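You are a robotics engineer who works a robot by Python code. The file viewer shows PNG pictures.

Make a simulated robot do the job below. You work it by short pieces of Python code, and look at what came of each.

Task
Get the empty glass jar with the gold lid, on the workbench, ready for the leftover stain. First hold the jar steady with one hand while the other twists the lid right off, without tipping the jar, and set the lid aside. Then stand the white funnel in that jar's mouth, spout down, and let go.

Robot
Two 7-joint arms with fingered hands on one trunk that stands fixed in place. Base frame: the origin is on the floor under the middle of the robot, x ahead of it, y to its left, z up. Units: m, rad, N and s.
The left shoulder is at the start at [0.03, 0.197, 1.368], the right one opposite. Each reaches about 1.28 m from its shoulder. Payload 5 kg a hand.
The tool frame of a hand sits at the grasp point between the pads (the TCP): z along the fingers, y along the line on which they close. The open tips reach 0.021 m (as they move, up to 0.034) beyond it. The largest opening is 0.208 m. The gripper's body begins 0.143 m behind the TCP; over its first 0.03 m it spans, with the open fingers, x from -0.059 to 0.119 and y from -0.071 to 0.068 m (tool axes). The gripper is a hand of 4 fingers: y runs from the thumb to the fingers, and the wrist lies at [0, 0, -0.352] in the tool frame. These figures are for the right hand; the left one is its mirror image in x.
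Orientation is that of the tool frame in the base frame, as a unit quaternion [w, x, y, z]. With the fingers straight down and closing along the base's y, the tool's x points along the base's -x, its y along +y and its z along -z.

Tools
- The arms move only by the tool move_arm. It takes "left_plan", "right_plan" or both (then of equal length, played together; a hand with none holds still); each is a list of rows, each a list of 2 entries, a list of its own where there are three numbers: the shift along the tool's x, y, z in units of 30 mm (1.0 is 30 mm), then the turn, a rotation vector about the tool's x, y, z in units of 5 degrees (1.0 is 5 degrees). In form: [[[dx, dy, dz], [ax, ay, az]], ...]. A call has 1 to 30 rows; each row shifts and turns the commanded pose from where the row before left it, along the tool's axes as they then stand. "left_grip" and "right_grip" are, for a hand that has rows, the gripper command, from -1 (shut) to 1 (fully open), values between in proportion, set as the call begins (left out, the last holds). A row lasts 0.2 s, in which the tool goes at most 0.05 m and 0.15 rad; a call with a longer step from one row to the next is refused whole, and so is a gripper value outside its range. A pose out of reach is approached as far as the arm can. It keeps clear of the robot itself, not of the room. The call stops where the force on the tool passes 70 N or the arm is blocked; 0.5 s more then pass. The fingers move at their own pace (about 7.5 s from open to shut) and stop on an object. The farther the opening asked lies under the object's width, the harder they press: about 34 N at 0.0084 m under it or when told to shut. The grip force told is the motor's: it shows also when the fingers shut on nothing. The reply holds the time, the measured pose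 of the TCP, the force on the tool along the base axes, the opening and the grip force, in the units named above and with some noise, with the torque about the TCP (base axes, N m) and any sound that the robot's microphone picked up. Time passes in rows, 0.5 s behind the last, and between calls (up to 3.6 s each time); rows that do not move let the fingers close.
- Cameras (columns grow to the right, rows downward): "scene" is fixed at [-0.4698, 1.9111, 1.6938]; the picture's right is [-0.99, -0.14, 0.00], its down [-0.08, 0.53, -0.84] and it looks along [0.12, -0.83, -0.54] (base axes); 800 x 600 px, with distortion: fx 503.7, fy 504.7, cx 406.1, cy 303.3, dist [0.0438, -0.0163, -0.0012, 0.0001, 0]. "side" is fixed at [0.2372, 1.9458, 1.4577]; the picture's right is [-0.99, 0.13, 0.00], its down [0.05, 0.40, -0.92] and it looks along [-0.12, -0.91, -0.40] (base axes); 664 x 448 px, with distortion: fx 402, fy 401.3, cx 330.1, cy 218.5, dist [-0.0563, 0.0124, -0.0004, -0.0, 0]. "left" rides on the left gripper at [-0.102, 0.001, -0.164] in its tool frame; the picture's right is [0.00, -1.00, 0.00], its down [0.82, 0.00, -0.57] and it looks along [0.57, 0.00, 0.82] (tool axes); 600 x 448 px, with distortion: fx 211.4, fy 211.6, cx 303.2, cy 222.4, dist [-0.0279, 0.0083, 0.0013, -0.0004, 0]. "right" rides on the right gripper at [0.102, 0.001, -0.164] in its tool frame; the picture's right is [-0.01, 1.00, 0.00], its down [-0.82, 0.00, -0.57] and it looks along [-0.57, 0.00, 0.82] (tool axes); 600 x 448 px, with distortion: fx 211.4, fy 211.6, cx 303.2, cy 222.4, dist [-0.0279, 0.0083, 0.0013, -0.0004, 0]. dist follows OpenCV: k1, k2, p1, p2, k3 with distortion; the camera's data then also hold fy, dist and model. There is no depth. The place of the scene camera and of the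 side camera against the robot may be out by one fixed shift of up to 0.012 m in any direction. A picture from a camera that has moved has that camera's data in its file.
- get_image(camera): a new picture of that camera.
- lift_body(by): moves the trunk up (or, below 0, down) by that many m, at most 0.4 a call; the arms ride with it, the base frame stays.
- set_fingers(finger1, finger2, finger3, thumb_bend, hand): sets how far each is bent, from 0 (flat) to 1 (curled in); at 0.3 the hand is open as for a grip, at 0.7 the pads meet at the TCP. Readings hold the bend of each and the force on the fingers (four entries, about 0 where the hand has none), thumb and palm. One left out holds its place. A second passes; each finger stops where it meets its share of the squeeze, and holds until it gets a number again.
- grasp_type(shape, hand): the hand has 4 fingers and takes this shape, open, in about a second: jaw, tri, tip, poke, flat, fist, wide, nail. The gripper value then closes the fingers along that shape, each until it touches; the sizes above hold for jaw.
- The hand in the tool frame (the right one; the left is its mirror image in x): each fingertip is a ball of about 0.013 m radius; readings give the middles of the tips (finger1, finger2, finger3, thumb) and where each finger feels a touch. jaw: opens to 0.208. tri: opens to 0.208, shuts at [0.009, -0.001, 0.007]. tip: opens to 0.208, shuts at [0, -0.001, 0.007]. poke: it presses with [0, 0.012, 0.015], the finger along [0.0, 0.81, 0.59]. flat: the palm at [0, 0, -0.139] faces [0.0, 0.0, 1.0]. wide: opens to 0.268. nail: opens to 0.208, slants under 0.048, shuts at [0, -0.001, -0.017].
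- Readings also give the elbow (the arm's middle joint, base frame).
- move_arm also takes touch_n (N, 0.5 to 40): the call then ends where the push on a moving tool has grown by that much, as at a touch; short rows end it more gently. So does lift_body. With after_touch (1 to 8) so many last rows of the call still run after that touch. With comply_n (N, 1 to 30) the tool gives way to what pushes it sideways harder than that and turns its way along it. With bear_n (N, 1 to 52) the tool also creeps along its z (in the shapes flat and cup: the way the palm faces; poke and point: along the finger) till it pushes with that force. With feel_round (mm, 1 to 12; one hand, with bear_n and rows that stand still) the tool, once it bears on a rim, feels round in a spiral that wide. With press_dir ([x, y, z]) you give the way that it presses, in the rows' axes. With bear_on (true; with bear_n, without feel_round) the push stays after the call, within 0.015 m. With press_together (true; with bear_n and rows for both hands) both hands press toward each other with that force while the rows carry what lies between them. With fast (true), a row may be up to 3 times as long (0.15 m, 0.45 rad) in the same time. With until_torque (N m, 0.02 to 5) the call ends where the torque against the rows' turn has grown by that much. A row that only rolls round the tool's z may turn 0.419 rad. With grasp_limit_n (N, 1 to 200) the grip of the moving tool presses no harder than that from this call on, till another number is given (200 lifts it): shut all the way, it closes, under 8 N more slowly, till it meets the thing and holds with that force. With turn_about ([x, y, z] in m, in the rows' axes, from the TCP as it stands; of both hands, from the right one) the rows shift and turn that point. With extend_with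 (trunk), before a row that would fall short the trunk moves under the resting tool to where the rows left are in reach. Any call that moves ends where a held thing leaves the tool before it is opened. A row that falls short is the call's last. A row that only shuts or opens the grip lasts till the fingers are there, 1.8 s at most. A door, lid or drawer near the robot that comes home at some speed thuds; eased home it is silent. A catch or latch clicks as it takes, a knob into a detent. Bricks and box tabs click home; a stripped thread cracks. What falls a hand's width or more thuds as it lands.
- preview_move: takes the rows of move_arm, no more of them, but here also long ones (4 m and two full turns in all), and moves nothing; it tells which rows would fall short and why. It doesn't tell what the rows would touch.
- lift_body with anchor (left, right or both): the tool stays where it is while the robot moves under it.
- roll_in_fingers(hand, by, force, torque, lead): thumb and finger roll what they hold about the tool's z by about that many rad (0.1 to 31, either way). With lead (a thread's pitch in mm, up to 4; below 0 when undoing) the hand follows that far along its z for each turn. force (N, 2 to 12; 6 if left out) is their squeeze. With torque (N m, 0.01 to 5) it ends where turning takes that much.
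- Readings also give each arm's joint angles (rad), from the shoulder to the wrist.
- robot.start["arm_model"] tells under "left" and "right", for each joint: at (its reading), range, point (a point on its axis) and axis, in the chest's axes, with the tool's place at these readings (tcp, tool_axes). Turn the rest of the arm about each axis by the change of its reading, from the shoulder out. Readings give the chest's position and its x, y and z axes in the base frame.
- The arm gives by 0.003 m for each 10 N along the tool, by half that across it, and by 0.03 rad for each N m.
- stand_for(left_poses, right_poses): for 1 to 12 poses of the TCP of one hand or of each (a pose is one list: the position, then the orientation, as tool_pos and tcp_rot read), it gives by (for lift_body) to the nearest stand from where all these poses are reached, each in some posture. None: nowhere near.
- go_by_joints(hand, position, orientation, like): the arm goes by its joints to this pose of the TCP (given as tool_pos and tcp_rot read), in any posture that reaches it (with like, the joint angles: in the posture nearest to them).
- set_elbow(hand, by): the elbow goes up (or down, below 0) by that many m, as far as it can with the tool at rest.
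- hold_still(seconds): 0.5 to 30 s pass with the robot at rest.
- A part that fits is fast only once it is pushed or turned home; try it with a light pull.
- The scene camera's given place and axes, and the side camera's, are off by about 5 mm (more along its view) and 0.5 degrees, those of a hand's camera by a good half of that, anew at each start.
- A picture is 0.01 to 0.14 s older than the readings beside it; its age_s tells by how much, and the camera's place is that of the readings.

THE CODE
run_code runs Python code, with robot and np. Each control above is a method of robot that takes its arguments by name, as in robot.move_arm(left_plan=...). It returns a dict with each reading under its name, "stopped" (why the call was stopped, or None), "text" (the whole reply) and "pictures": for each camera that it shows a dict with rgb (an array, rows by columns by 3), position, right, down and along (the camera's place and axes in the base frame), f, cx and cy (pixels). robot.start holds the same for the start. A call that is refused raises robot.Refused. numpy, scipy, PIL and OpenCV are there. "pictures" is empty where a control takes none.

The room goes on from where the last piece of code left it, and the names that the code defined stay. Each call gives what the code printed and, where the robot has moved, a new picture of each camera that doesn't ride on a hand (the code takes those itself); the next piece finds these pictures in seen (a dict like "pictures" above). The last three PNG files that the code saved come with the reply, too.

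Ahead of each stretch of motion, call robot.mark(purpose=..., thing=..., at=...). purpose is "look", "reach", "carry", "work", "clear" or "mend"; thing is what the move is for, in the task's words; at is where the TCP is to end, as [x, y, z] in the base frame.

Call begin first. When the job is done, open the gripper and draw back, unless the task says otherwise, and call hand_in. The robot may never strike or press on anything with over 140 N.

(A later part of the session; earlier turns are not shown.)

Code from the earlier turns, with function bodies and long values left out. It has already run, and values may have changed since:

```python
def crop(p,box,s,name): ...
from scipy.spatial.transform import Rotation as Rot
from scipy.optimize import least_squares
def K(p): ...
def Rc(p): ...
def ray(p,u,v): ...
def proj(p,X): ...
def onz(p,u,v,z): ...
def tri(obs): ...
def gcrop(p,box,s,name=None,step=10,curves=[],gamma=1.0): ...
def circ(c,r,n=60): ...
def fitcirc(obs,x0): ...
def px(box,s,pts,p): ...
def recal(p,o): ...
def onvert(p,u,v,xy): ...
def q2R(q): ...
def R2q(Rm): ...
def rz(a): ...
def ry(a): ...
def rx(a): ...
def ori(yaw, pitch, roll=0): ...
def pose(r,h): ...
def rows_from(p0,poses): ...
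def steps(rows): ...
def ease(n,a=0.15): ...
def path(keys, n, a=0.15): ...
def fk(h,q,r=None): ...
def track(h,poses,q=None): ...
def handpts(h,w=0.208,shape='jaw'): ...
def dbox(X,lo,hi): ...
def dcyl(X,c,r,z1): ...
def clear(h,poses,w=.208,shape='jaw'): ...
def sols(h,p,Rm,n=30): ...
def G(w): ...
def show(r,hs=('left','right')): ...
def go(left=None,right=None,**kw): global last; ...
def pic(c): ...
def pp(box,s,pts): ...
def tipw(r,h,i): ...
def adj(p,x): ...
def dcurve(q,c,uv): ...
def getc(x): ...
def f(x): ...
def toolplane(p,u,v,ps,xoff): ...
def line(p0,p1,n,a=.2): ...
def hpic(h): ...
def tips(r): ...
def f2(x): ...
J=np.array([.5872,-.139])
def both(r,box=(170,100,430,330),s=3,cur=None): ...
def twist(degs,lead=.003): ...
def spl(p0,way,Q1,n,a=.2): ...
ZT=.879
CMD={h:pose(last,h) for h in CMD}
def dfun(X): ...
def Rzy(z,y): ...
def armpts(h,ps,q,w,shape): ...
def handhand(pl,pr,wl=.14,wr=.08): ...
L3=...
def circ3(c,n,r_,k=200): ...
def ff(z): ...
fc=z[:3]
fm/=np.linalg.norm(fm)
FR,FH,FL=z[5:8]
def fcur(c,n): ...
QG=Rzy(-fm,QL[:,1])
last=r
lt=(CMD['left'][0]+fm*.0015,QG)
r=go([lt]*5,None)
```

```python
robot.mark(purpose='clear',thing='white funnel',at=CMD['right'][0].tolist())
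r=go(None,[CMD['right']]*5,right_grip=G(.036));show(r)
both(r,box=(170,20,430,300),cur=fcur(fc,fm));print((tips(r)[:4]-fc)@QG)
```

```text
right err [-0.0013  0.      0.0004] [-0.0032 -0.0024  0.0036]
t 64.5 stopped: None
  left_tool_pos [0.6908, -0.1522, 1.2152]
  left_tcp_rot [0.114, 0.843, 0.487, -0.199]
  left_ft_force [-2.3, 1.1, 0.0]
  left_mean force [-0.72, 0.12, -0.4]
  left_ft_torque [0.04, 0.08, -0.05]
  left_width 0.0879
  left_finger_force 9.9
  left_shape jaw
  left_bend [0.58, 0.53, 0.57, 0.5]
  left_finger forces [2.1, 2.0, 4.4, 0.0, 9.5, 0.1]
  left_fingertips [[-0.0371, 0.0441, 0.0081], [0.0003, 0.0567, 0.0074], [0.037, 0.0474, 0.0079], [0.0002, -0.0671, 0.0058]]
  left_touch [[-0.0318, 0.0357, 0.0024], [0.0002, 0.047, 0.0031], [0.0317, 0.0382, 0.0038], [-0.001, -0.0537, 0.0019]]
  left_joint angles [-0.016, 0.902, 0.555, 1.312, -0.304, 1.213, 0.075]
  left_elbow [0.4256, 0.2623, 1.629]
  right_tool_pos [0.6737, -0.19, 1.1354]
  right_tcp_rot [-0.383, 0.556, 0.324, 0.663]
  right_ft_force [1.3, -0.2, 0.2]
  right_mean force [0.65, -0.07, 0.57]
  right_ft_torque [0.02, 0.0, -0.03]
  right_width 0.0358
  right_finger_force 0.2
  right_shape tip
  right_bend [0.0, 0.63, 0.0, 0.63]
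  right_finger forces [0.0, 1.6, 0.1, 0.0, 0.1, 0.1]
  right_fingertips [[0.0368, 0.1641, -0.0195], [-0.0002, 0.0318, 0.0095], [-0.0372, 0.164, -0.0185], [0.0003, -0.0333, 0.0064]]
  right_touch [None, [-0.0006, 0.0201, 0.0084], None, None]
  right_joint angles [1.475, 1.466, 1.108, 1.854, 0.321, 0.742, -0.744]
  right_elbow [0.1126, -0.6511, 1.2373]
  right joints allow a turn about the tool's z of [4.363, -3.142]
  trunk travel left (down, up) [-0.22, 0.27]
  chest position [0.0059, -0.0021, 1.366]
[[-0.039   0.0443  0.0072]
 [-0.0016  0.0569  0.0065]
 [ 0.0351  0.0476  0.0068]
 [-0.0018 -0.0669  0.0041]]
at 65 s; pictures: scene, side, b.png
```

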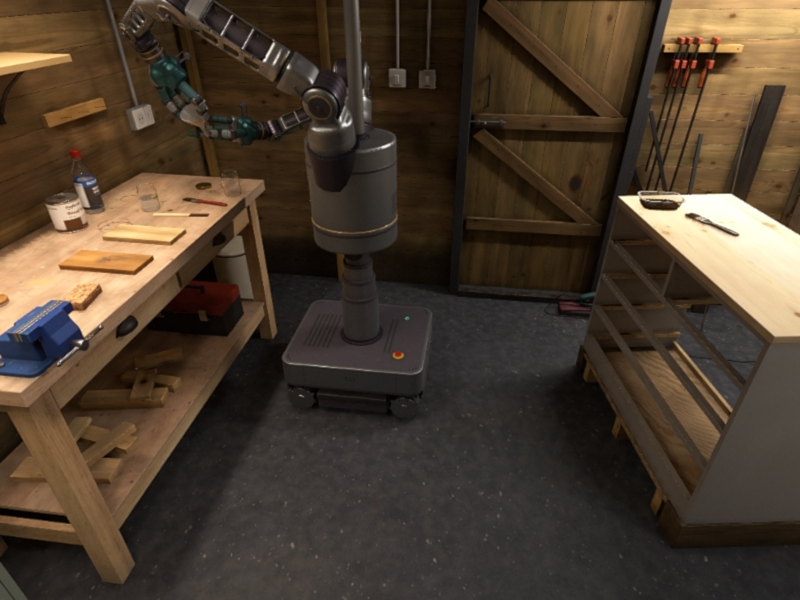

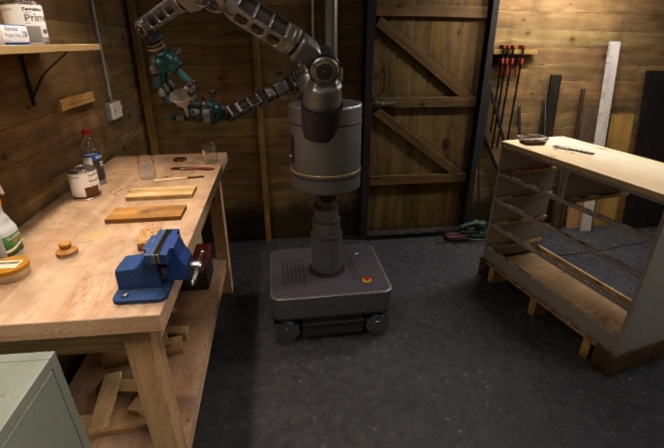

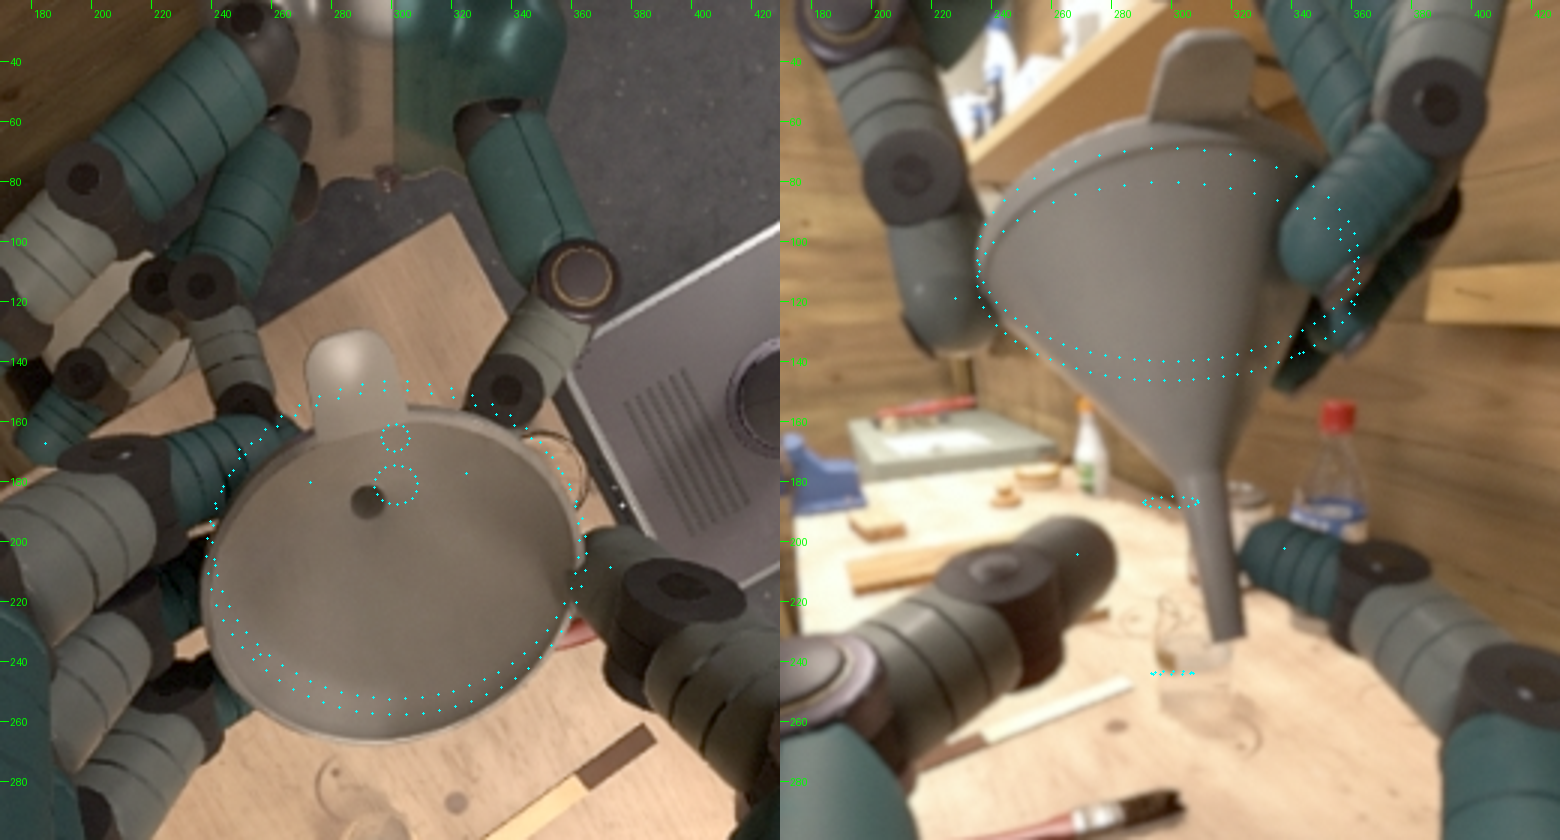

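```python
robot.mark(purpose='carry',thing='white funnel',at=[*J,1.02])
r=go([CMD['left']]*4,None,grasp_limit_n=3);show(r)
both(r,box=(170,20,430,300),cur=fcur(fc,fm));print((tips(r)[:4]-fc)@QG)
```

```text
left err [-0.0019 -0.0027 -0.0021] [ 0.0063  0.0037 -0.0022]
t 65.8 stopped: None
  left_tool_pos [0.6911, -0.1525, 1.2151]
  left_tcp_rot [0.114, 0.843, 0.487, -0.199]
  left_ft_force [-0.2, 0.0, -0.8]
  left_mean force [-1.46, 0.74, 0.14]
  left_ft_torque [0.03, 0.06, -0.04]
  left_width 0.0896
  left_finger_force 2.8
  left_shape jaw
  left_bend [0.57, 0.53, 0.57, 0.5]
  left_finger forces [1.0, 0.6, 1.4, 0.1, 2.8, 0.0]
  left_fingertips [[-0.0374, 0.0466, 0.0078], [0.0005, 0.0575, 0.0083], [0.0373, 0.0463, 0.0079], [0.0002, -0.0671, 0.0058]]
  left_touch [[-0.0315, 0.0368, 0.0018], [0.0005, 0.0482, 0.0026], [0.0319, 0.0367, 0.0024], [-0.0001, -0.0539, 0.0013]]
  left_joint angles [-0.016, 0.904, 0.555, 1.312, -0.304, 1.213, 0.075]
  left_elbow [0.4295, 0.2614, 1.6295]
  left joints allow a turn about the tool's z of [3.491, -3.491]
  right_tool_pos [0.6735, -0.1895, 1.1357]
  right_tcp_rot [-0.383, 0.556, 0.324, 0.663]
  right_ft_force [0.6, 0.2, -0.2]
  right_mean force [1.64, -0.79, -0.21]
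  right_ft_torque [-0.01, -0.03, -0.01]
  right_width 0.0341
  right_finger_force 0.0
  right_shape tip
  right_bend [0.0, 0.64, 0.0, 0.63]
  right_finger forces [0.0, 0.5, 0.1, 0.0, 0.1, 0.1]
  right_fingertips [[0.0368, 0.1641, -0.0195], [-0.0002, 0.0283, 0.0081], [-0.0372, 0.164, -0.0185], [0.0003, -0.0333, 0.0064]]
  right_touch [None, [-0.0015, 0.0174, 0.0076], None, None]
  right_joint angles [1.475, 1.466, 1.108, 1.854, 0.321, 0.742, -0.744]
  right_elbow [0.1126, -0.6511, 1.2373]
  trunk travel left (down, up) [-0.22, 0.27]
  chest position [0.0059, -0.0021, 1.366]
[[-0.0394  0.0472  0.0071]
 [-0.0015  0.0581  0.0075]
 [ 0.0353  0.0469  0.0069]
 [-0.0019 -0.0665  0.0042]]
at 66 s; pictures: scene, side, b.png
```

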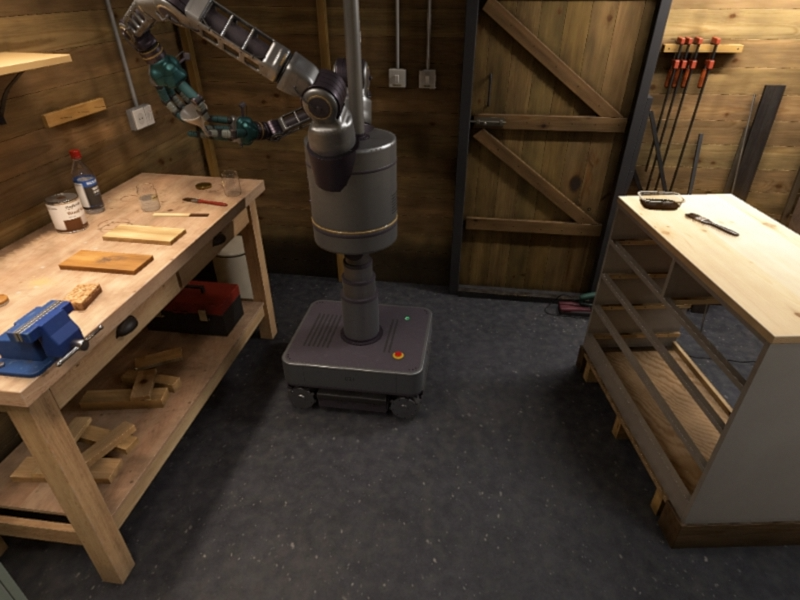

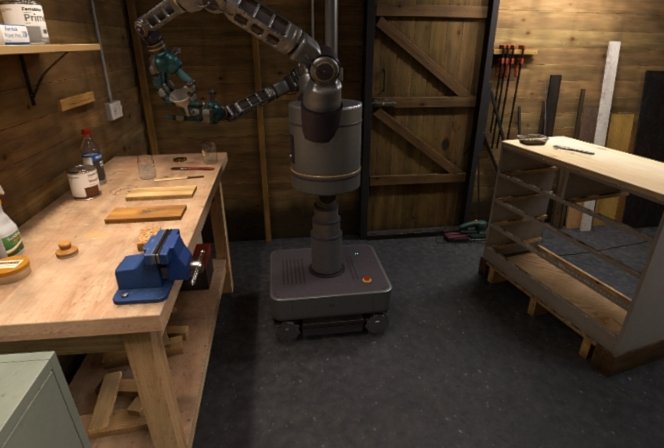

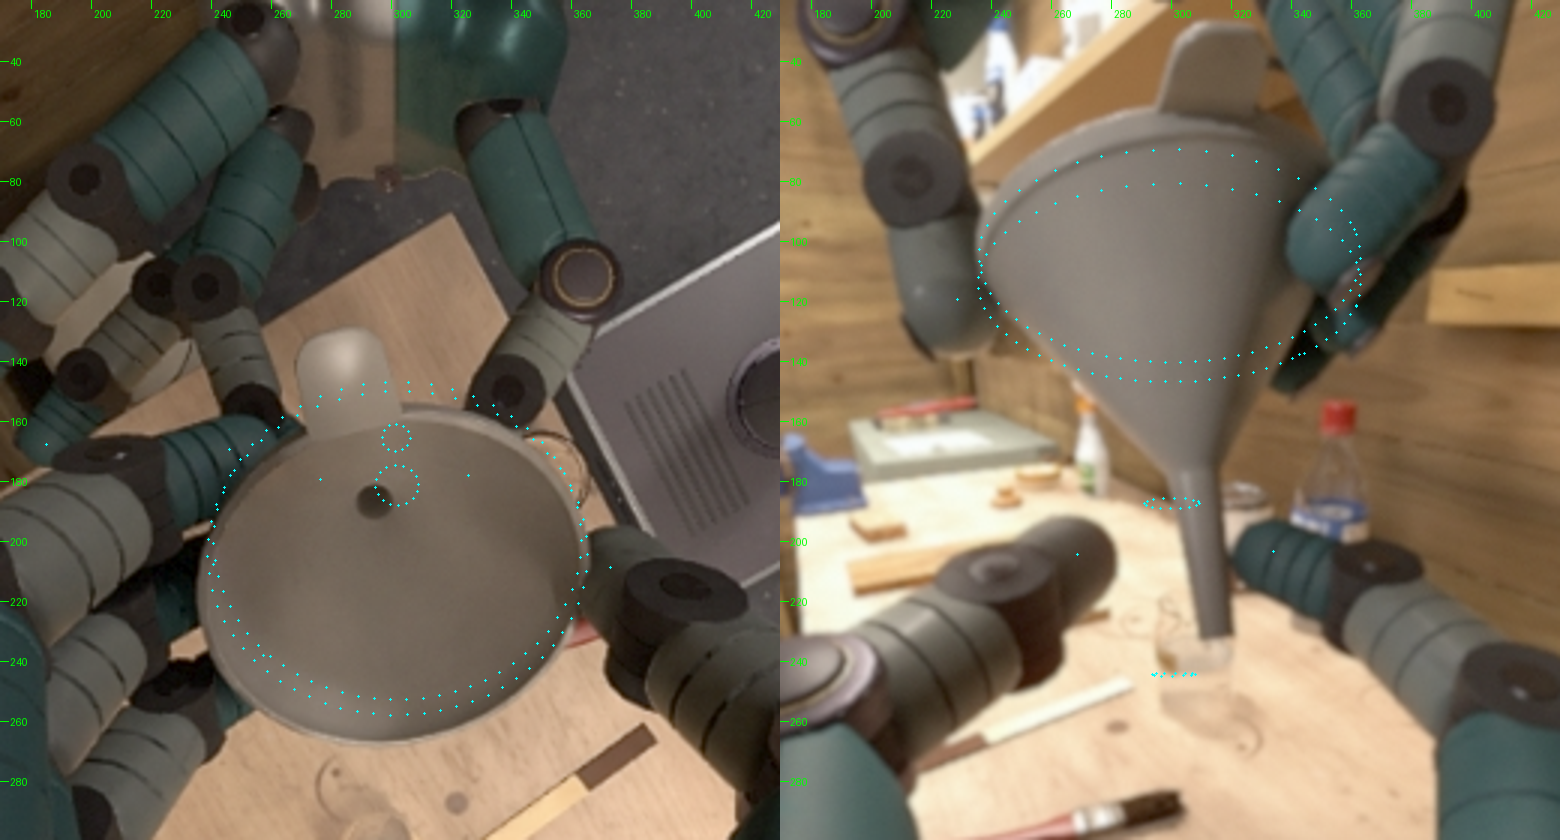

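```python
robot.mark(purpose='clear',thing='white funnel',at=CMD['right'][0].tolist())
r=go(None,[CMD['right']]*4,right_grip=G(.07));show(r)
L7,R7=hpic('left'),hpic('right')
gcrop(L7,(200,100,400,290),5,'l.png',step=20,gamma=.8);gcrop(R7,(190,15,410,255),4,'r.png',step=20,gamma=.8)
```

```text
right err [-0.0015  0.0002  0.0005] [-0.0032 -0.0024  0.0036]
t 67.3 stopped: None
  left_tool_pos [0.6911, -0.1524, 1.2152]
  left_tcp_rot [0.116, 0.842, 0.488, -0.197]
  left_ft_force [0.0, -0.5, 0.6]
  left_mean force [-0.01, -0.14, 0.02]
  left_ft_torque [0.0, 0.01, -0.03]
  left_width 0.089
  left_finger_force 3.0
  left_shape jaw
  left_bend [0.57, 0.52, 0.57, 0.5]
  left_finger forces [1.0, 0.2, 1.1, 0.0, 2.4, 0.0]
  left_fingertips [[-0.0374, 0.0466, 0.0078], [-0.0003, 0.0588, 0.0098], [0.0373, 0.0463, 0.0079], [0.0002, -0.0671, 0.0058]]
  left_touch [[-0.0314, 0.0367, 0.0016], None, [0.0322, 0.0371, 0.0042], [-0.0007, -0.0537, -0.0006]]
  left_joint angles [-0.014, 0.901, 0.557, 1.316, -0.304, 1.208, 0.075]
  left_elbow [0.427, 0.2605, 1.63]
  right_tool_pos [0.6735, -0.1898, 1.1355]
  right_tcp_rot [-0.383, 0.556, 0.324, 0.663]
  right_ft_force [0.1, 0.1, -0.1]
  right_mean force [-0.03, 0.11, -0.14]
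  right_ft_torque [-0.03, 0.01, -0.01]
  right_width 0.0686
  right_finger_force 0.0
  right_shape tip
  right_bend [0.0, 0.57, 0.0, 0.57]
  right_finger forces [0.0, 0.1, 0.0, 0.0, 0.1, 0.0]
  right_fingertips [[0.0368, 0.1641, -0.0195], [0.0002, 0.0469, 0.0077], [-0.0372, 0.164, -0.0185], [-0.0004, -0.0499, 0.0061]]
  right_joint angles [1.475, 1.466, 1.108, 1.854, 0.321, 0.742, -0.744]
  right_elbow [0.1126, -0.6511, 1.2373]
  right joints allow a turn about the tool's z of [4.363, -3.142]
  trunk travel left (down, up) [-0.22, 0.27]
  chest position [0.0059, -0.0021, 1.366]
at 67 s; pictures: scene, side, l.png, r.png
```

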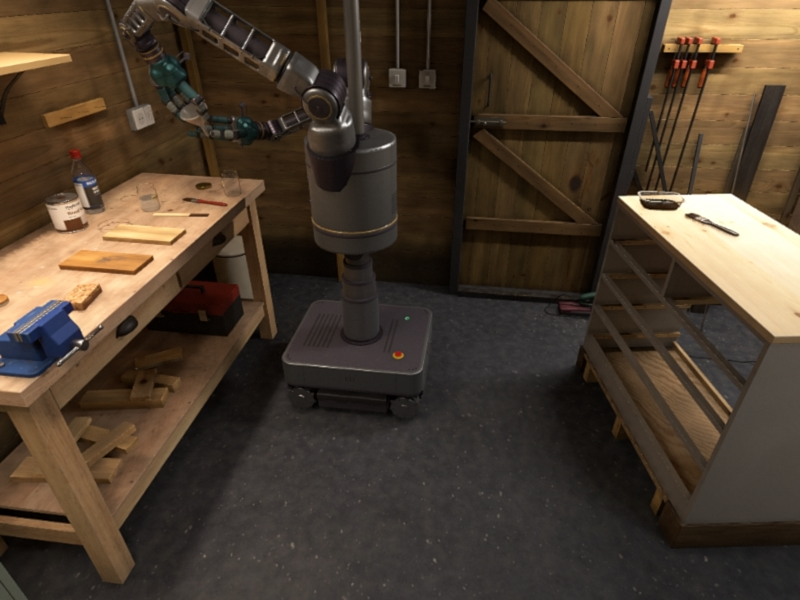

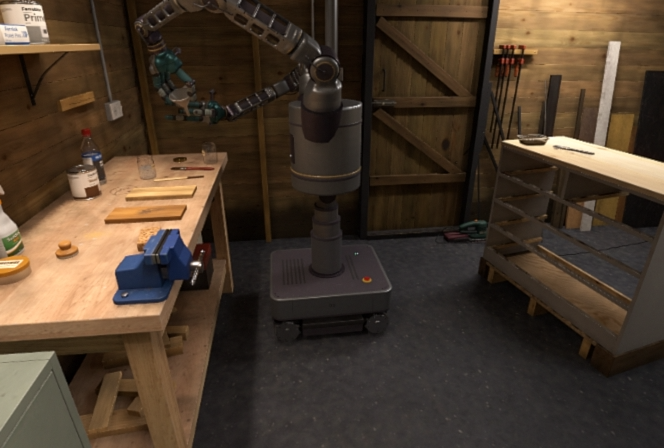

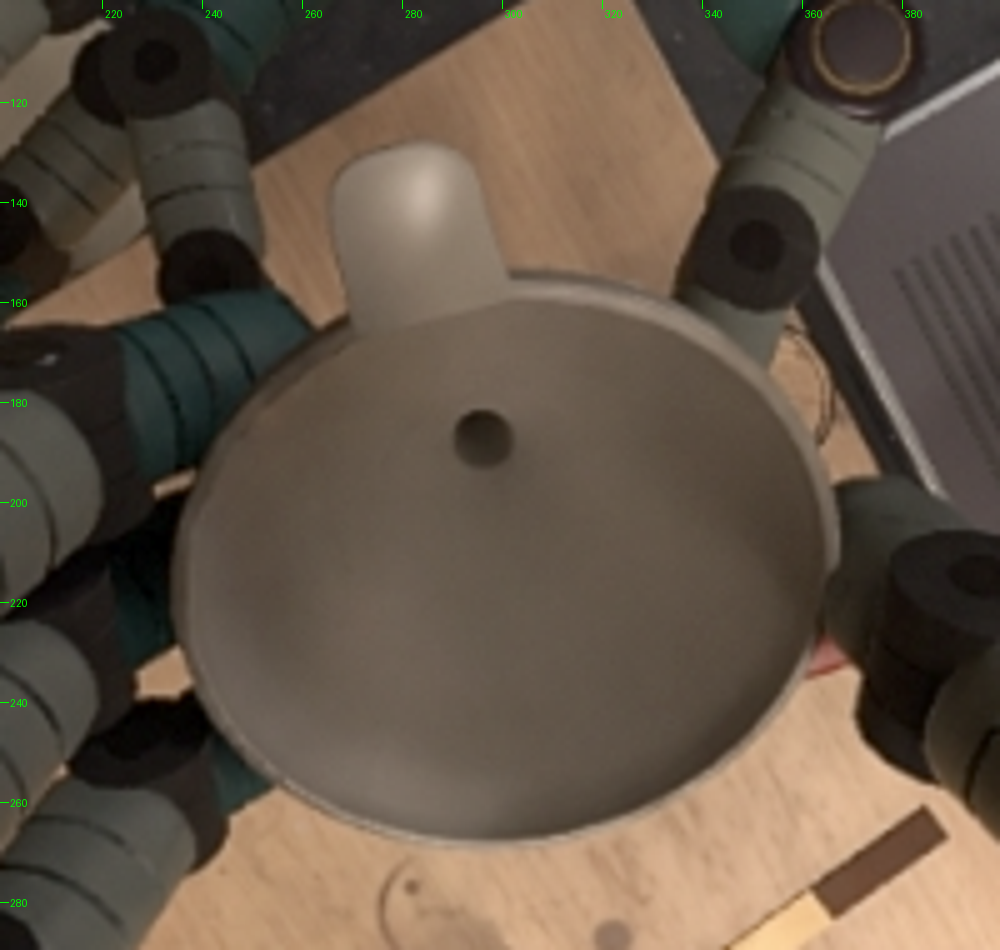

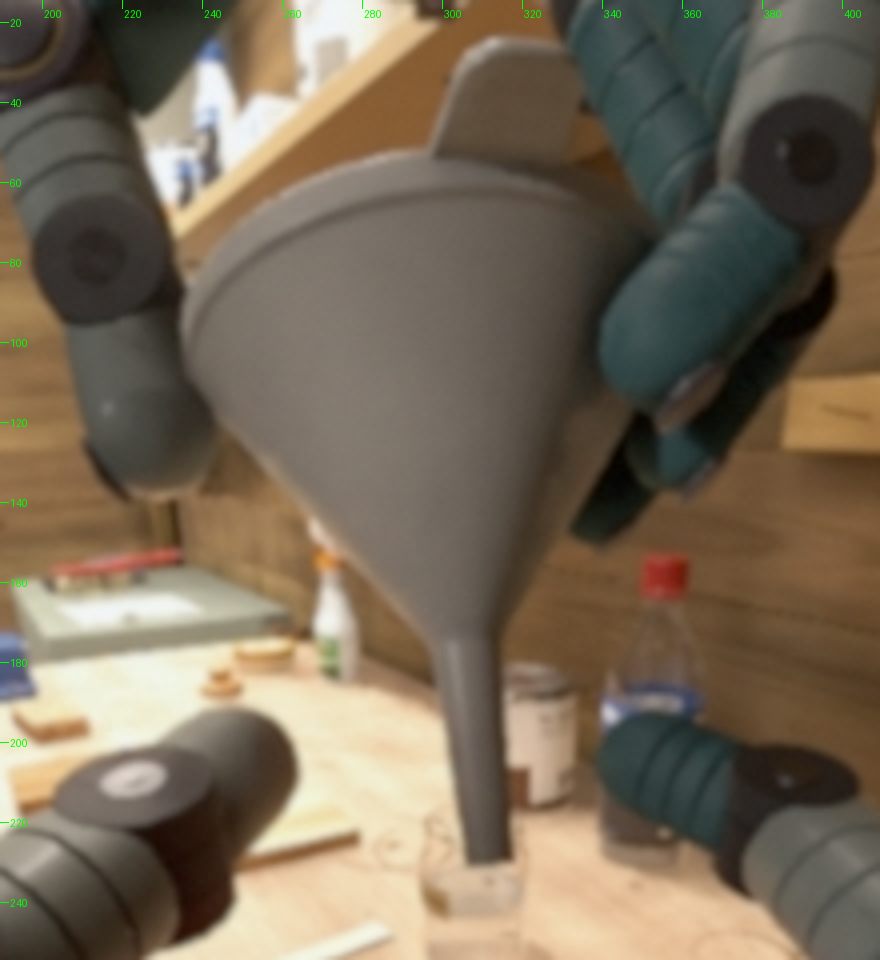

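```python
def fitfun(Lc,Rc_,rimL,rimR,thL,thR,tipR,c0,n0_):
    def ff(z):
        c=z[:3];n=np.array([z[3],z[4],1]);n/=np.linalg.norm(n)
        o=[dcurve(Lc,circ3(c,n,FR),rimL),proj(Lc,c-n*FH)[0]-thL]
        if rimR: o.append(dcurve(Rc_,circ3(c,n,FR),rimR))
        if thR: o.append(proj(Rc_,c-n*FH)[0]-thR)
        if tipR: o.append(proj(Rc_,c-n*FL)[0]-tipR)
        return np.concatenate(o)
    s=least_squares(ff,[*c0,n0_[0]/n0_[2],n0_[1]/n0_[2]],x_scale=.001);z=s.x;n=np.array([z[3],z[4],1]);print(s.fun.round(1));return z[:3],n/np.linalg.norm(n)
a_=lambda q:pp((200,100),5,q);b_=lambda q:pp((190,15),4,q)
fc,fm=fitfun(L7,R7,a_([(171,590),(215,735),(330,815),(480,848),(640,812),(770,725),(838,520),(790,395),(680,308),(560,278),(250,398)]),b_([(195,285),(260,207),(350,162),(425,151)]),a_([(484,438)])[0],b_([(468,635)])[0],b_([(489,860)])[0],fc,fm)
p,Q=pose(last,'left');ct,nt=Q.T@(fc-p),Q.T@fm;print(fc,fm,ct,nt)
# jar mouth from the earlier left picture
mo=[(L3,u/2-.5,v/2-.5) for u,v in [(502,183),(530,152),(562,183),(534,214)]]
print('mouth',[onz(*o,.977) for o in mo],np.mean([onz(*o,.977) for o in mo],0))
CMD['left']=(p,Q)
def upright(Q,n):
    ax=np.cross(n,[0,0,1]);return Rot.from_rotvec(ax/np.linalg.norm(ax)*np.arccos(n[2])).as_matrix()@Q
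QU=upright(Q,fm);ZM=.978
hov=np.array([*J,ZM+FL+.018])-QU@ct
pl=[CMD['left']]*3+spl(CMD['left'],[(p+hov)/2+[0,.004,.022],hov],QU,15,a=.3)
pR,QR=CMD['right']
pr=spl(CMD['right'],[pR-QR[:,2]*.07,[.61,-.36,1.085]],ori(75,0,180),11,a=.25);pr+=[pr[-1]]*7
rr=rows_from(CMD['right'],pr);rl=rows_from(CMD['left'],pl);print(steps(rr),steps(rl))
cr,cl,hh=clear('right',pr,.07,'tip'),clear('left',pl,.1),handhand(pl,pr,.1,.07);print(cr,cl,hh,sep='\n')
fpt=np.r_[circ3(ct,nt,FR+.02,24),circ3(ct-nt*.035,nt,.035,12),[ct-nt*t for t in np.linspace(FH,FL,6)]]
hr=handpts('right',.07,'tip');df=[(np.linalg.norm((hr[:,:3]@B.T+b)[:,None]-(fpt@A.T+a)[None],axis=2)-hr[:,3:]).min() for (a,A),(b,B) in zip(pl,pr)];print(np.round(df,3))
t=robot.preview_move(left_plan=rl,right_plan=rr)['text'];print(t)
if t.startswith('every row') and min(df)>.018 and hh.min()>.03 and min(v[0] for v in cr.values())>.04:
    robot.mark(purpose='carry',thing='white funnel',at=(np.array([*J,ZM+.042])-QU@ct).tolist())
    r=go(pl,pr);show(r)
    L8,R8=hpic('left'),hpic('right');p,Q=pose(r,'left')
    cj=[circ([*J,ZT],.035),circ([*J,ZM],.031)];cu=cj+fcur(p+Q@ct,Q@nt)
    gcrop(L8,(200,100,400,290),5,'l.png',step=20,gamma=.8,curves=cu);gcrop(R8,(150,100,400,350),4,'r.png',step=20,gamma=.8,curves=cu)
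```

```text
[ 0.2  2.4  0.8  0.6 -0.4  0.4 -0.   0.5  0.6  0.2 -0.9  0.4  0.9  0.  -0.3 -0.7  0.5  0.3 -1.   0.4 -1.5]
[ 0.6945 -0.1455  1.2257] [0.1319 0.4134 0.9009] [ 0.0022 -0.0004 -0.0128] [-0.0213 -0.088  -0.9959]
mouth [array([ 0.6157, -0.1582,  0.977 ]), array([ 0.5724, -0.1692,  0.977 ]), array([ 0.5587, -0.1245,  0.977 ]), array([ 0.6023, -0.1129,  0.977 ])] [ 0.5873 -0.1412  0.977 ]
(np.float64(0.023240225380785094), np.float64(0.03800036410304505)) (np.float64(0.015272808395331095), np.float64(0.04252308551496585))
[-0.314   0.8612  0.327   1.6595 -0.6008  1.0367  0.4955] [ 1.4125  1.2936  0.9786  1.4158  0.1566  1.3358 -0.5589]
{'bench': (np.float64(0.156), 0), 'wall': (np.float64(0.327), 0), 'jar': (np.float64(0.12), 0), 'jar2': (np.float64(0.293), 0), 'bottle': (np.float64(0.41), 0), 'batten': (np.float64(0.31), 0), 'shelf': (np.float64(0.481), 0), 'lid': (np.float64(0.193), 0), 'funnel': (np.float64(0.375), 0)}
{'bench': (np.float64(0.186), 17), 'wall': (np.float64(0.307), 0), 'jar': (np.float64(0.089), 17), 'jar2': (np.float64(0.252), 17), 'bottle': (np.float64(0.338), 0), 'batten': (np.float64(0.312), 0), 'shelf': (np.float64(0.141), 0), 'lid': (np.float64(0.192), 17), 'funnel': (np.float64(0.375), 0)}
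[0.036 0.042 0.055 0.066 0.077 0.088 0.101 0.114 0.128 0.135 0.134 0.129 0.121 0.115 0.112 0.111 0.11  0.11 ]
[0.032 0.029 0.031 0.041 0.059 0.082 0.1   0.121 0.142 0.156 0.152 0.14  0.129 0.119 0.112 0.108 0.106 0.105]
every row is in reach
left fingertips at the last pose, as now bent (base frame): [[0.608, -0.194, 1.095], [0.637, -0.168, 1.092], [0.643, -0.129, 1.093], [0.527, -0.108, 1.106]]
right fingertips at the last pose, as now bent (base frame): [[0.762, -0.422, 1.122], [0.656, -0.365, 1.085], [0.763, -0.421, 1.048], [0.562, -0.342, 1.085]]
left err [0.0019 0.0008 0.0008] [-0.0025  0.0064 -0.0012]
right err [-0.0017 -0.0011 -0.0002] [ 0.0009 -0.0011  0.002 ]
t 71.2 stopped: None
  left_tool_pos [0.5873, -0.14, 1.1057]
  left_tcp_rot [-0.033, 0.859, 0.509, -0.035]
  left_ft_force [0.1, 0.2, -0.6]
  left_ft_torque [-0.03, -0.01, -0.03]
  left_width 0.089
  left_finger_force 2.9
  left_shape jaw
  left_bend [0.57, 0.52, 0.57, 0.5]
  left_finger forces [1.1, 0.1, 1.2, 0.0, 2.2, 0.1]
  left_fingertips [[-0.0374, 0.0466, 0.0078], [-0.0003, 0.0588, 0.0098], [0.0373, 0.0463, 0.0079], [0.0002, -0.0671, 0.0058]]
  left_touch [[-0.0315, 0.037, 0.0017], None, [0.0315, 0.038, 0.0033], [-0.0008, -0.0542, -0.001]]
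  left_joint angles [-0.3, 0.852, 0.34, 1.672, -0.604, 1.037, 0.494]
  left_elbow [0.3959, 0.1729, 1.6807]
  left joints allow a turn about the tool's z of [3.84, -3.665]
  right_tool_pos [0.6083, -0.3611, 1.0848]
  right_tcp_rot [-0.431, 0.56, 0.431, 0.561]
  right_ft_force [-1.3, 0.0, -0.1]
  right_ft_torque [0.0, -0.01, 0.0]
  right_width 0.0687
  right_finger_force 0.1
  right_shape tip
  right_bend [0.0, 0.57, 0.0, 0.57]
  right_finger forces [0.0, 0.1, 0.0, 0.1, 0.1, 0.1]
  right_fingertips [[0.0368, 0.1641, -0.0195], [0.0002, 0.0469, 0.0077], [-0.0372, 0.164, -0.0185], [0.0001, -0.0511, 0.0061]]
  right_joint angles [1.426, 1.29, 0.988, 1.436, 0.15, 1.328, -0.559]
  right_elbow [0.1337, -0.6647, 1.317]
  right joints allow a turn about the tool's z of [4.189, -3.142]
  trunk travel left (down, up) [-0.22, 0.27]
  chest position [0.0054, -0.0045, 1.3681]
at 71 s; pictures: scene, side, l.png, r.png
```

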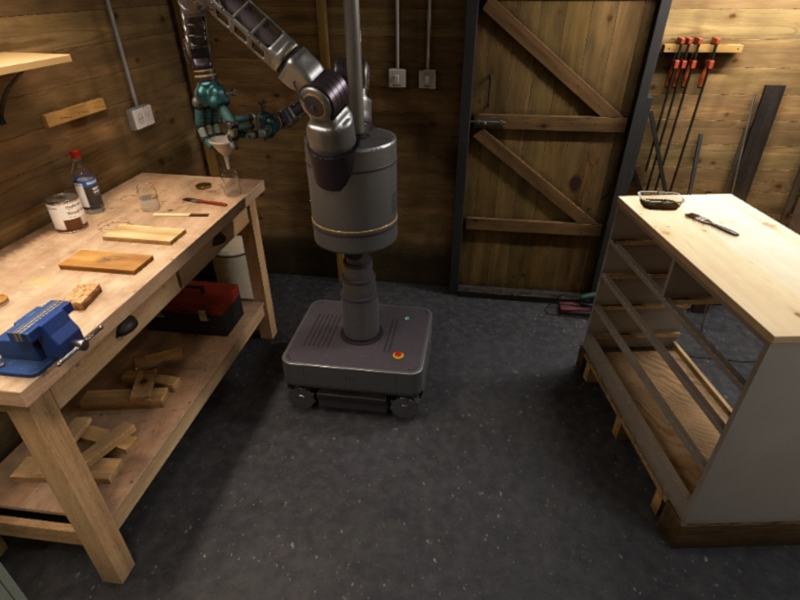

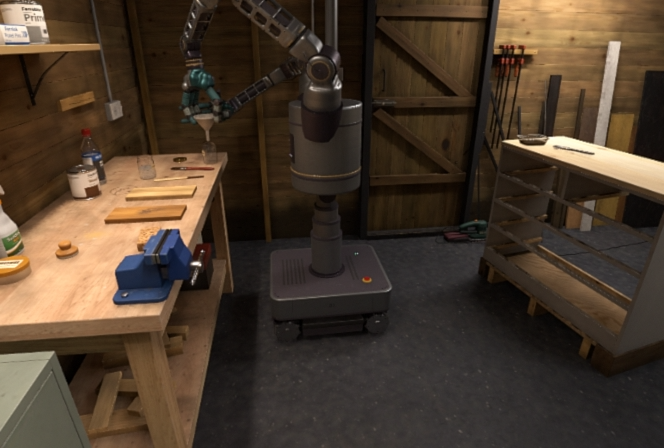

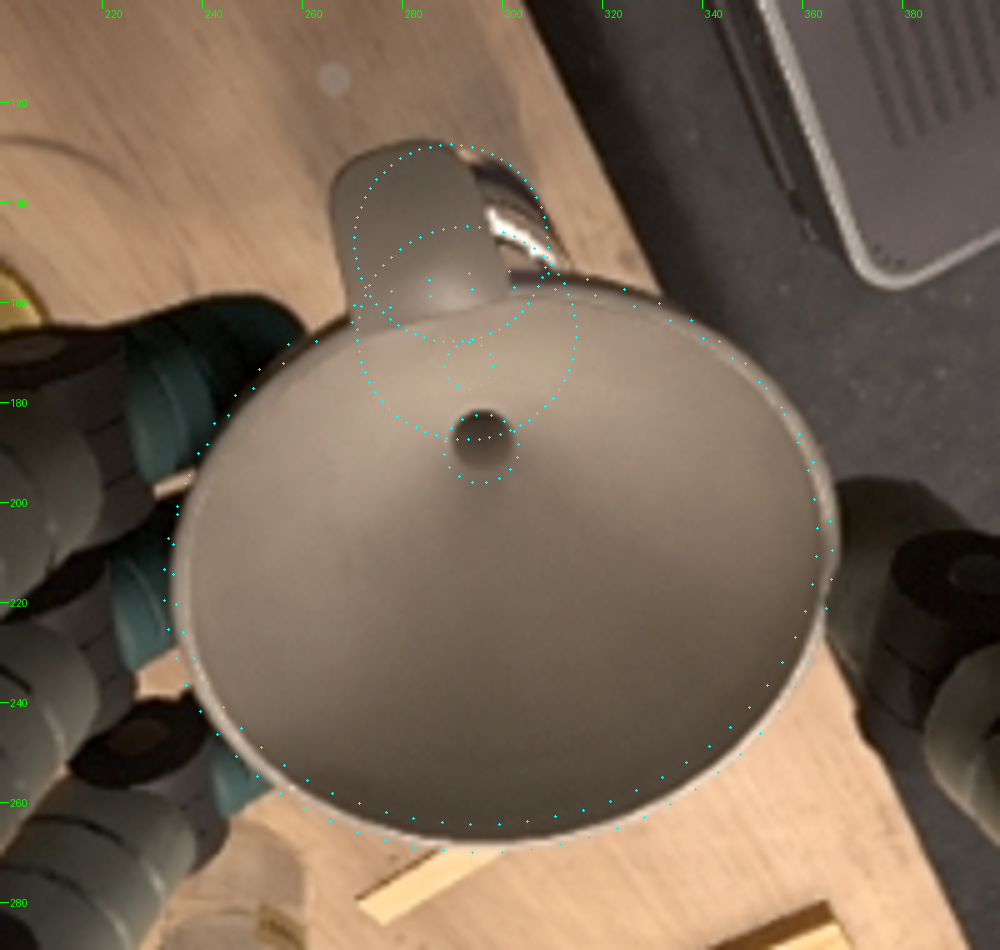

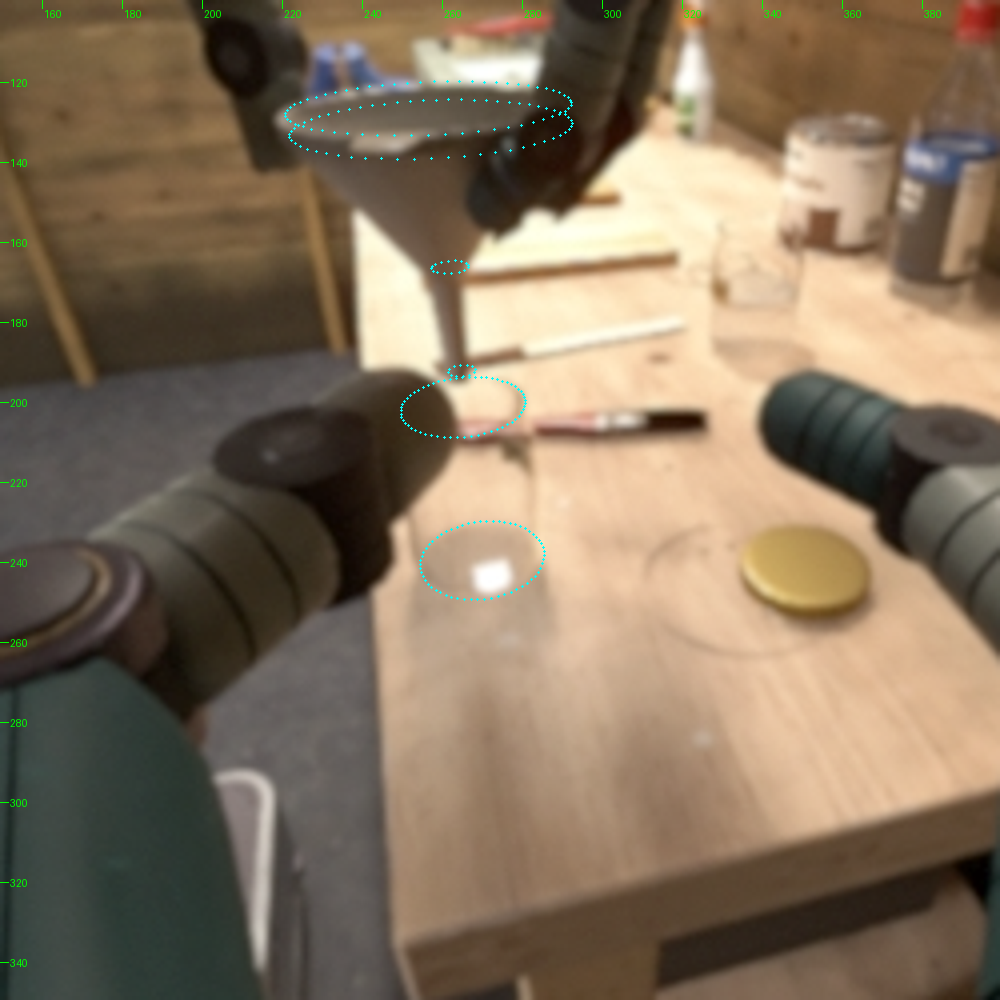

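```python
p,Q=CMD['left'];print(pose(last,'left')[0]+pose(last,'left')[1]@ct)
r=go(line(CMD['left'],(p+[-.0015,-.001,-.088],Q),11,a=.3));print(r['stopped'],r['left_ft_force'],r['left_finger forces'])
if not r['stopped']:
    p,Q=CMD['left'];zr=(pose(last,'left')[0]+pose(last,'left')[1]@ct)[2];print(zr)
    n=int(round((zr-(ZM+.042))/.0015))
    r=go([(p-[0,0,.0015*(i+1)],Q) for i in range(n)],touch_n=1.5);show(r,['left'])
L9,R9=hpic('left'),hpic('right');p,Q=pose(r,'left');print(p+Q@ct,Q@nt)
cu=cj+fcur(p+Q@ct,Q@nt)
gcrop(L9,(200,100,400,290),5,'l.png',step=20,gamma=.8,curves=cu);gcrop(R9,(200,140,330,270),7,'r.png',step=20,gamma=1.2)
gcrop(pic('side'),(170,105,250,175),12,'a.png',gamma=.6)
```

```text
[ 0.5892 -0.1382  1.1184]
left err [0.0004 0.0001 0.0003] [-0.0025  0.0064 -0.0012]
None [-0.4, -0.3, 1.0] [1.0, 0.2, 1.2, 0.1, 2.3, 0.0]
1.0299079512204186
left err [-0.0006  0.0005  0.0013] [-0.0025  0.0064 -0.0012]
t 75.6 stopped: None
  left_tool_pos [0.5833, -0.1413, 1.0077]
  left_tcp_rot [-0.033, 0.859, 0.509, -0.035]
  left_ft_force [-0.2, 0.4, 0.5]
  left_ft_torque [-0.03, -0.02, -0.01]
  left_width 0.0812
  left_finger_force 2.6
  left_shape jaw
  left_bend [0.59, 0.53, 0.59, 0.51]
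  left_finger forces [0.8, 0.3, 0.6, 0.1, 2.1, 0.1]
  left_fingertips [[-0.0361, 0.0422, 0.0086], [-0.0006, 0.0564, 0.0091], [0.0365, 0.0419, 0.0088], [-0.0002, -0.0638, 0.0058]]
  left_touch [[-0.0296, 0.0354, 0.0025], [0.0001, 0.0441, 0.004], [0.0283, 0.0359, 0.0029], [-0.0003, -0.0509, -0.0025]]
  left_joint angles [-0.295, 0.972, 0.284, 1.693, -0.675, 0.895, 0.539]
  left_elbow [0.4281, 0.1538, 1.6352]
  left joints allow a turn about the tool's z of [3.84, -3.665]
  trunk travel left (down, up) [-0.22, 0.27]
  chest position [0.0043, -0.0036, 1.3673]
[ 0.5852 -0.1395  1.0204] [0.0064 0.0025 1.    ]
at 76 s; pictures: scene, side, l.png, r.png, a.png
```

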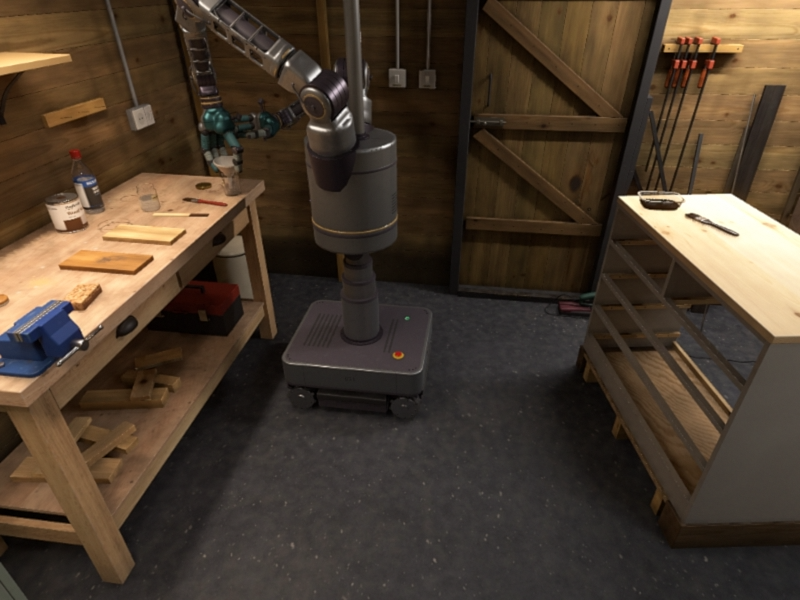

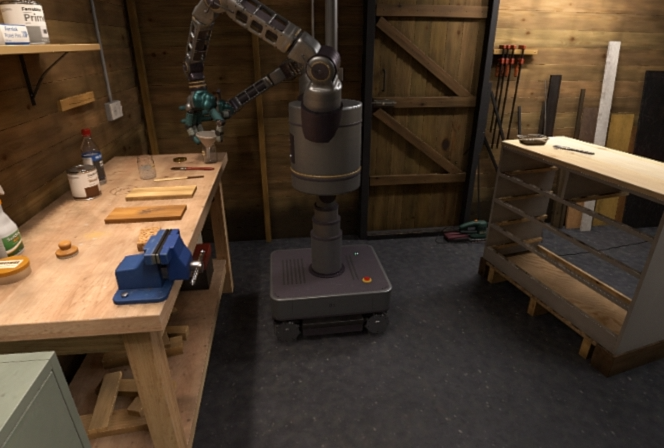

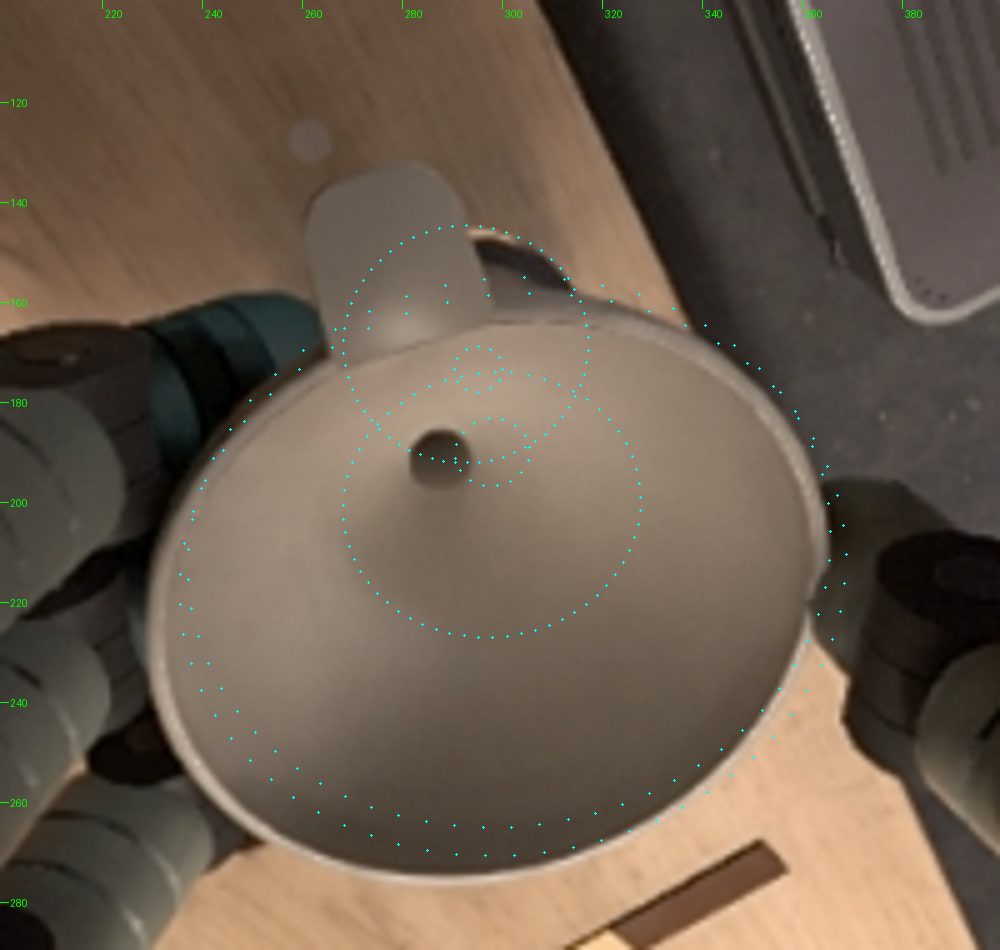

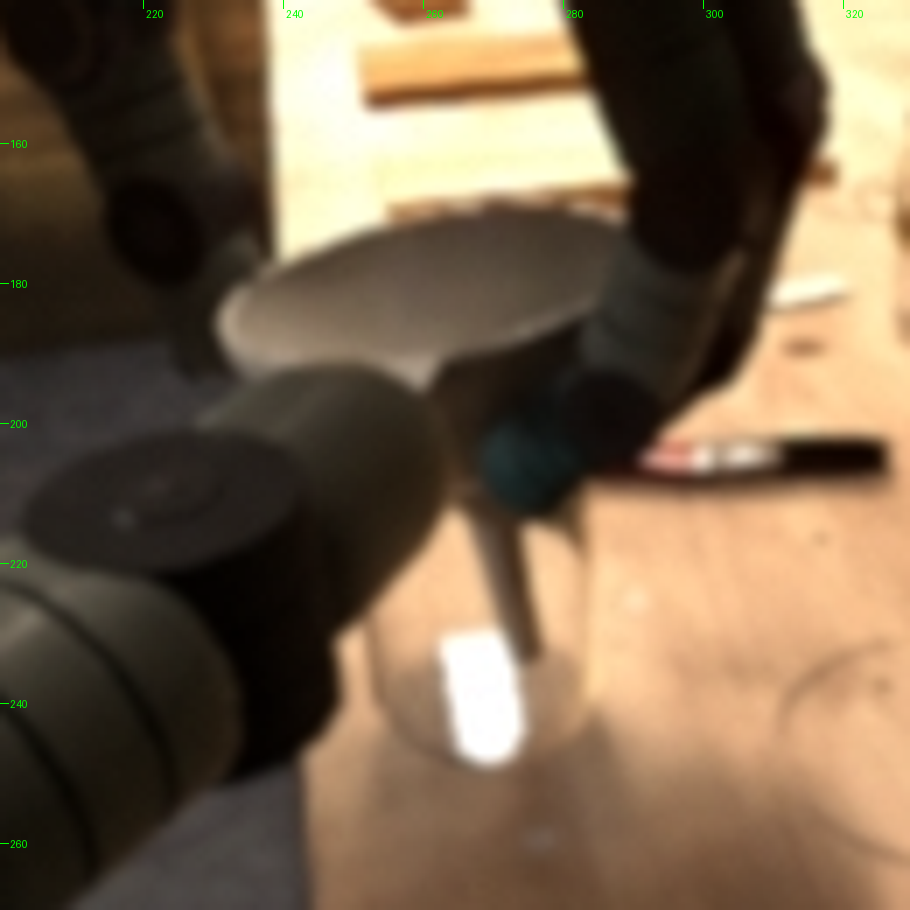

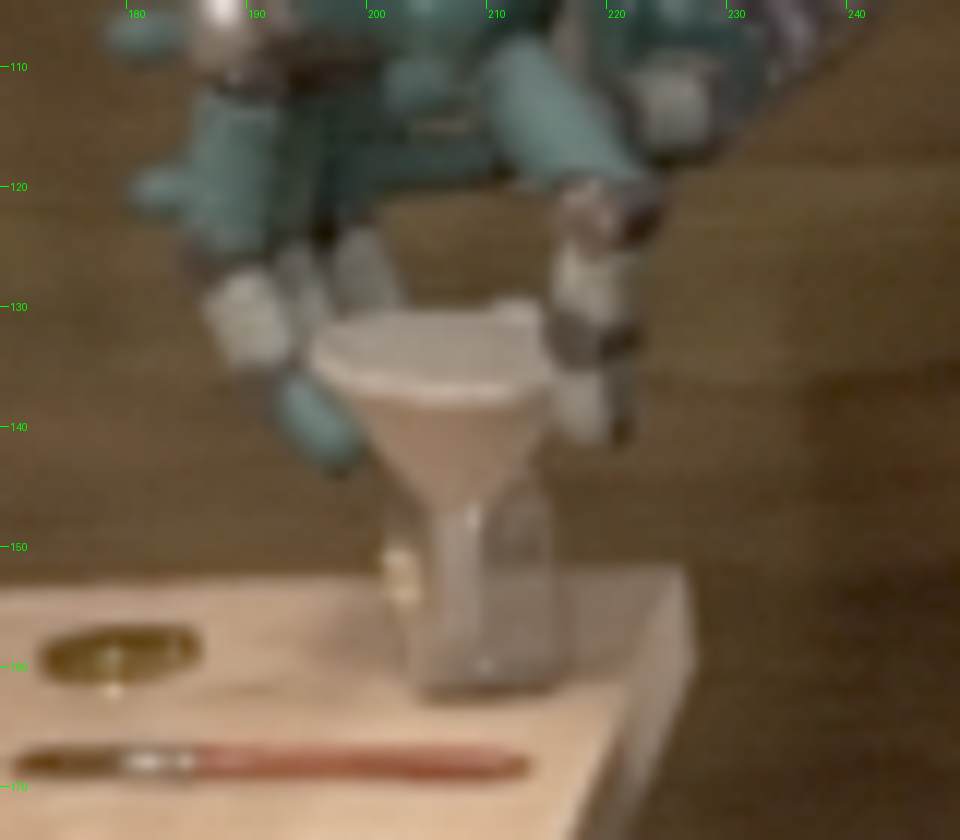

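```python
c_=lambda q:pp((200,140),7,q)
fc,fm=fitfun(L9,R9,a_([(146,640),(180,765),(290,855),(450,887),(620,852),(750,755),(829,540),(790,420),(700,335),(570,303),(260,412),(180,505)]),c_([(217,322),(290,257),(400,220),(520,205),(600,215)]),a_([(441,457)])[0],None,c_([(531,655)])[0],p+Q@ct,Q@nt)
print(fc,fm,np.degrees(np.arccos(fm[2])));d=(fc[2]-ZM)/fm[2];print('axis at mouth',fc-fm*d,'cone r there',FR-(d-.006)/.063*(FR-.0085));print(tips(last)[:4],np.linalg.norm(tips(last)[:4,:2]-J,axis=1))
```

```text
[-0.1  0.7  0.4  0.7  1.7  1.  -0.8 -0.4  0.9  0.3 -0.4  0.3 -0.   0.4  0.9 -0.4 -0.6 -1.  -1.9 -0.1 -1.5]
[ 0.5867 -0.1421  1.0292] [-0.101   0.0912  0.9907] 7.82030917428993
axis at mouth [ 0.5919 -0.1468  0.978 ] cone r there 0.022014012783746525
[[ 0.602  -0.193   0.9962]
 [ 0.6314 -0.1687  0.9934]
 [ 0.6365 -0.1292  0.9941]
 [ 0.527  -0.1108  1.0078]] [0.056  0.0532 0.0503 0.0665]
at 76 s; pictures: none, as the robot has not moved
```

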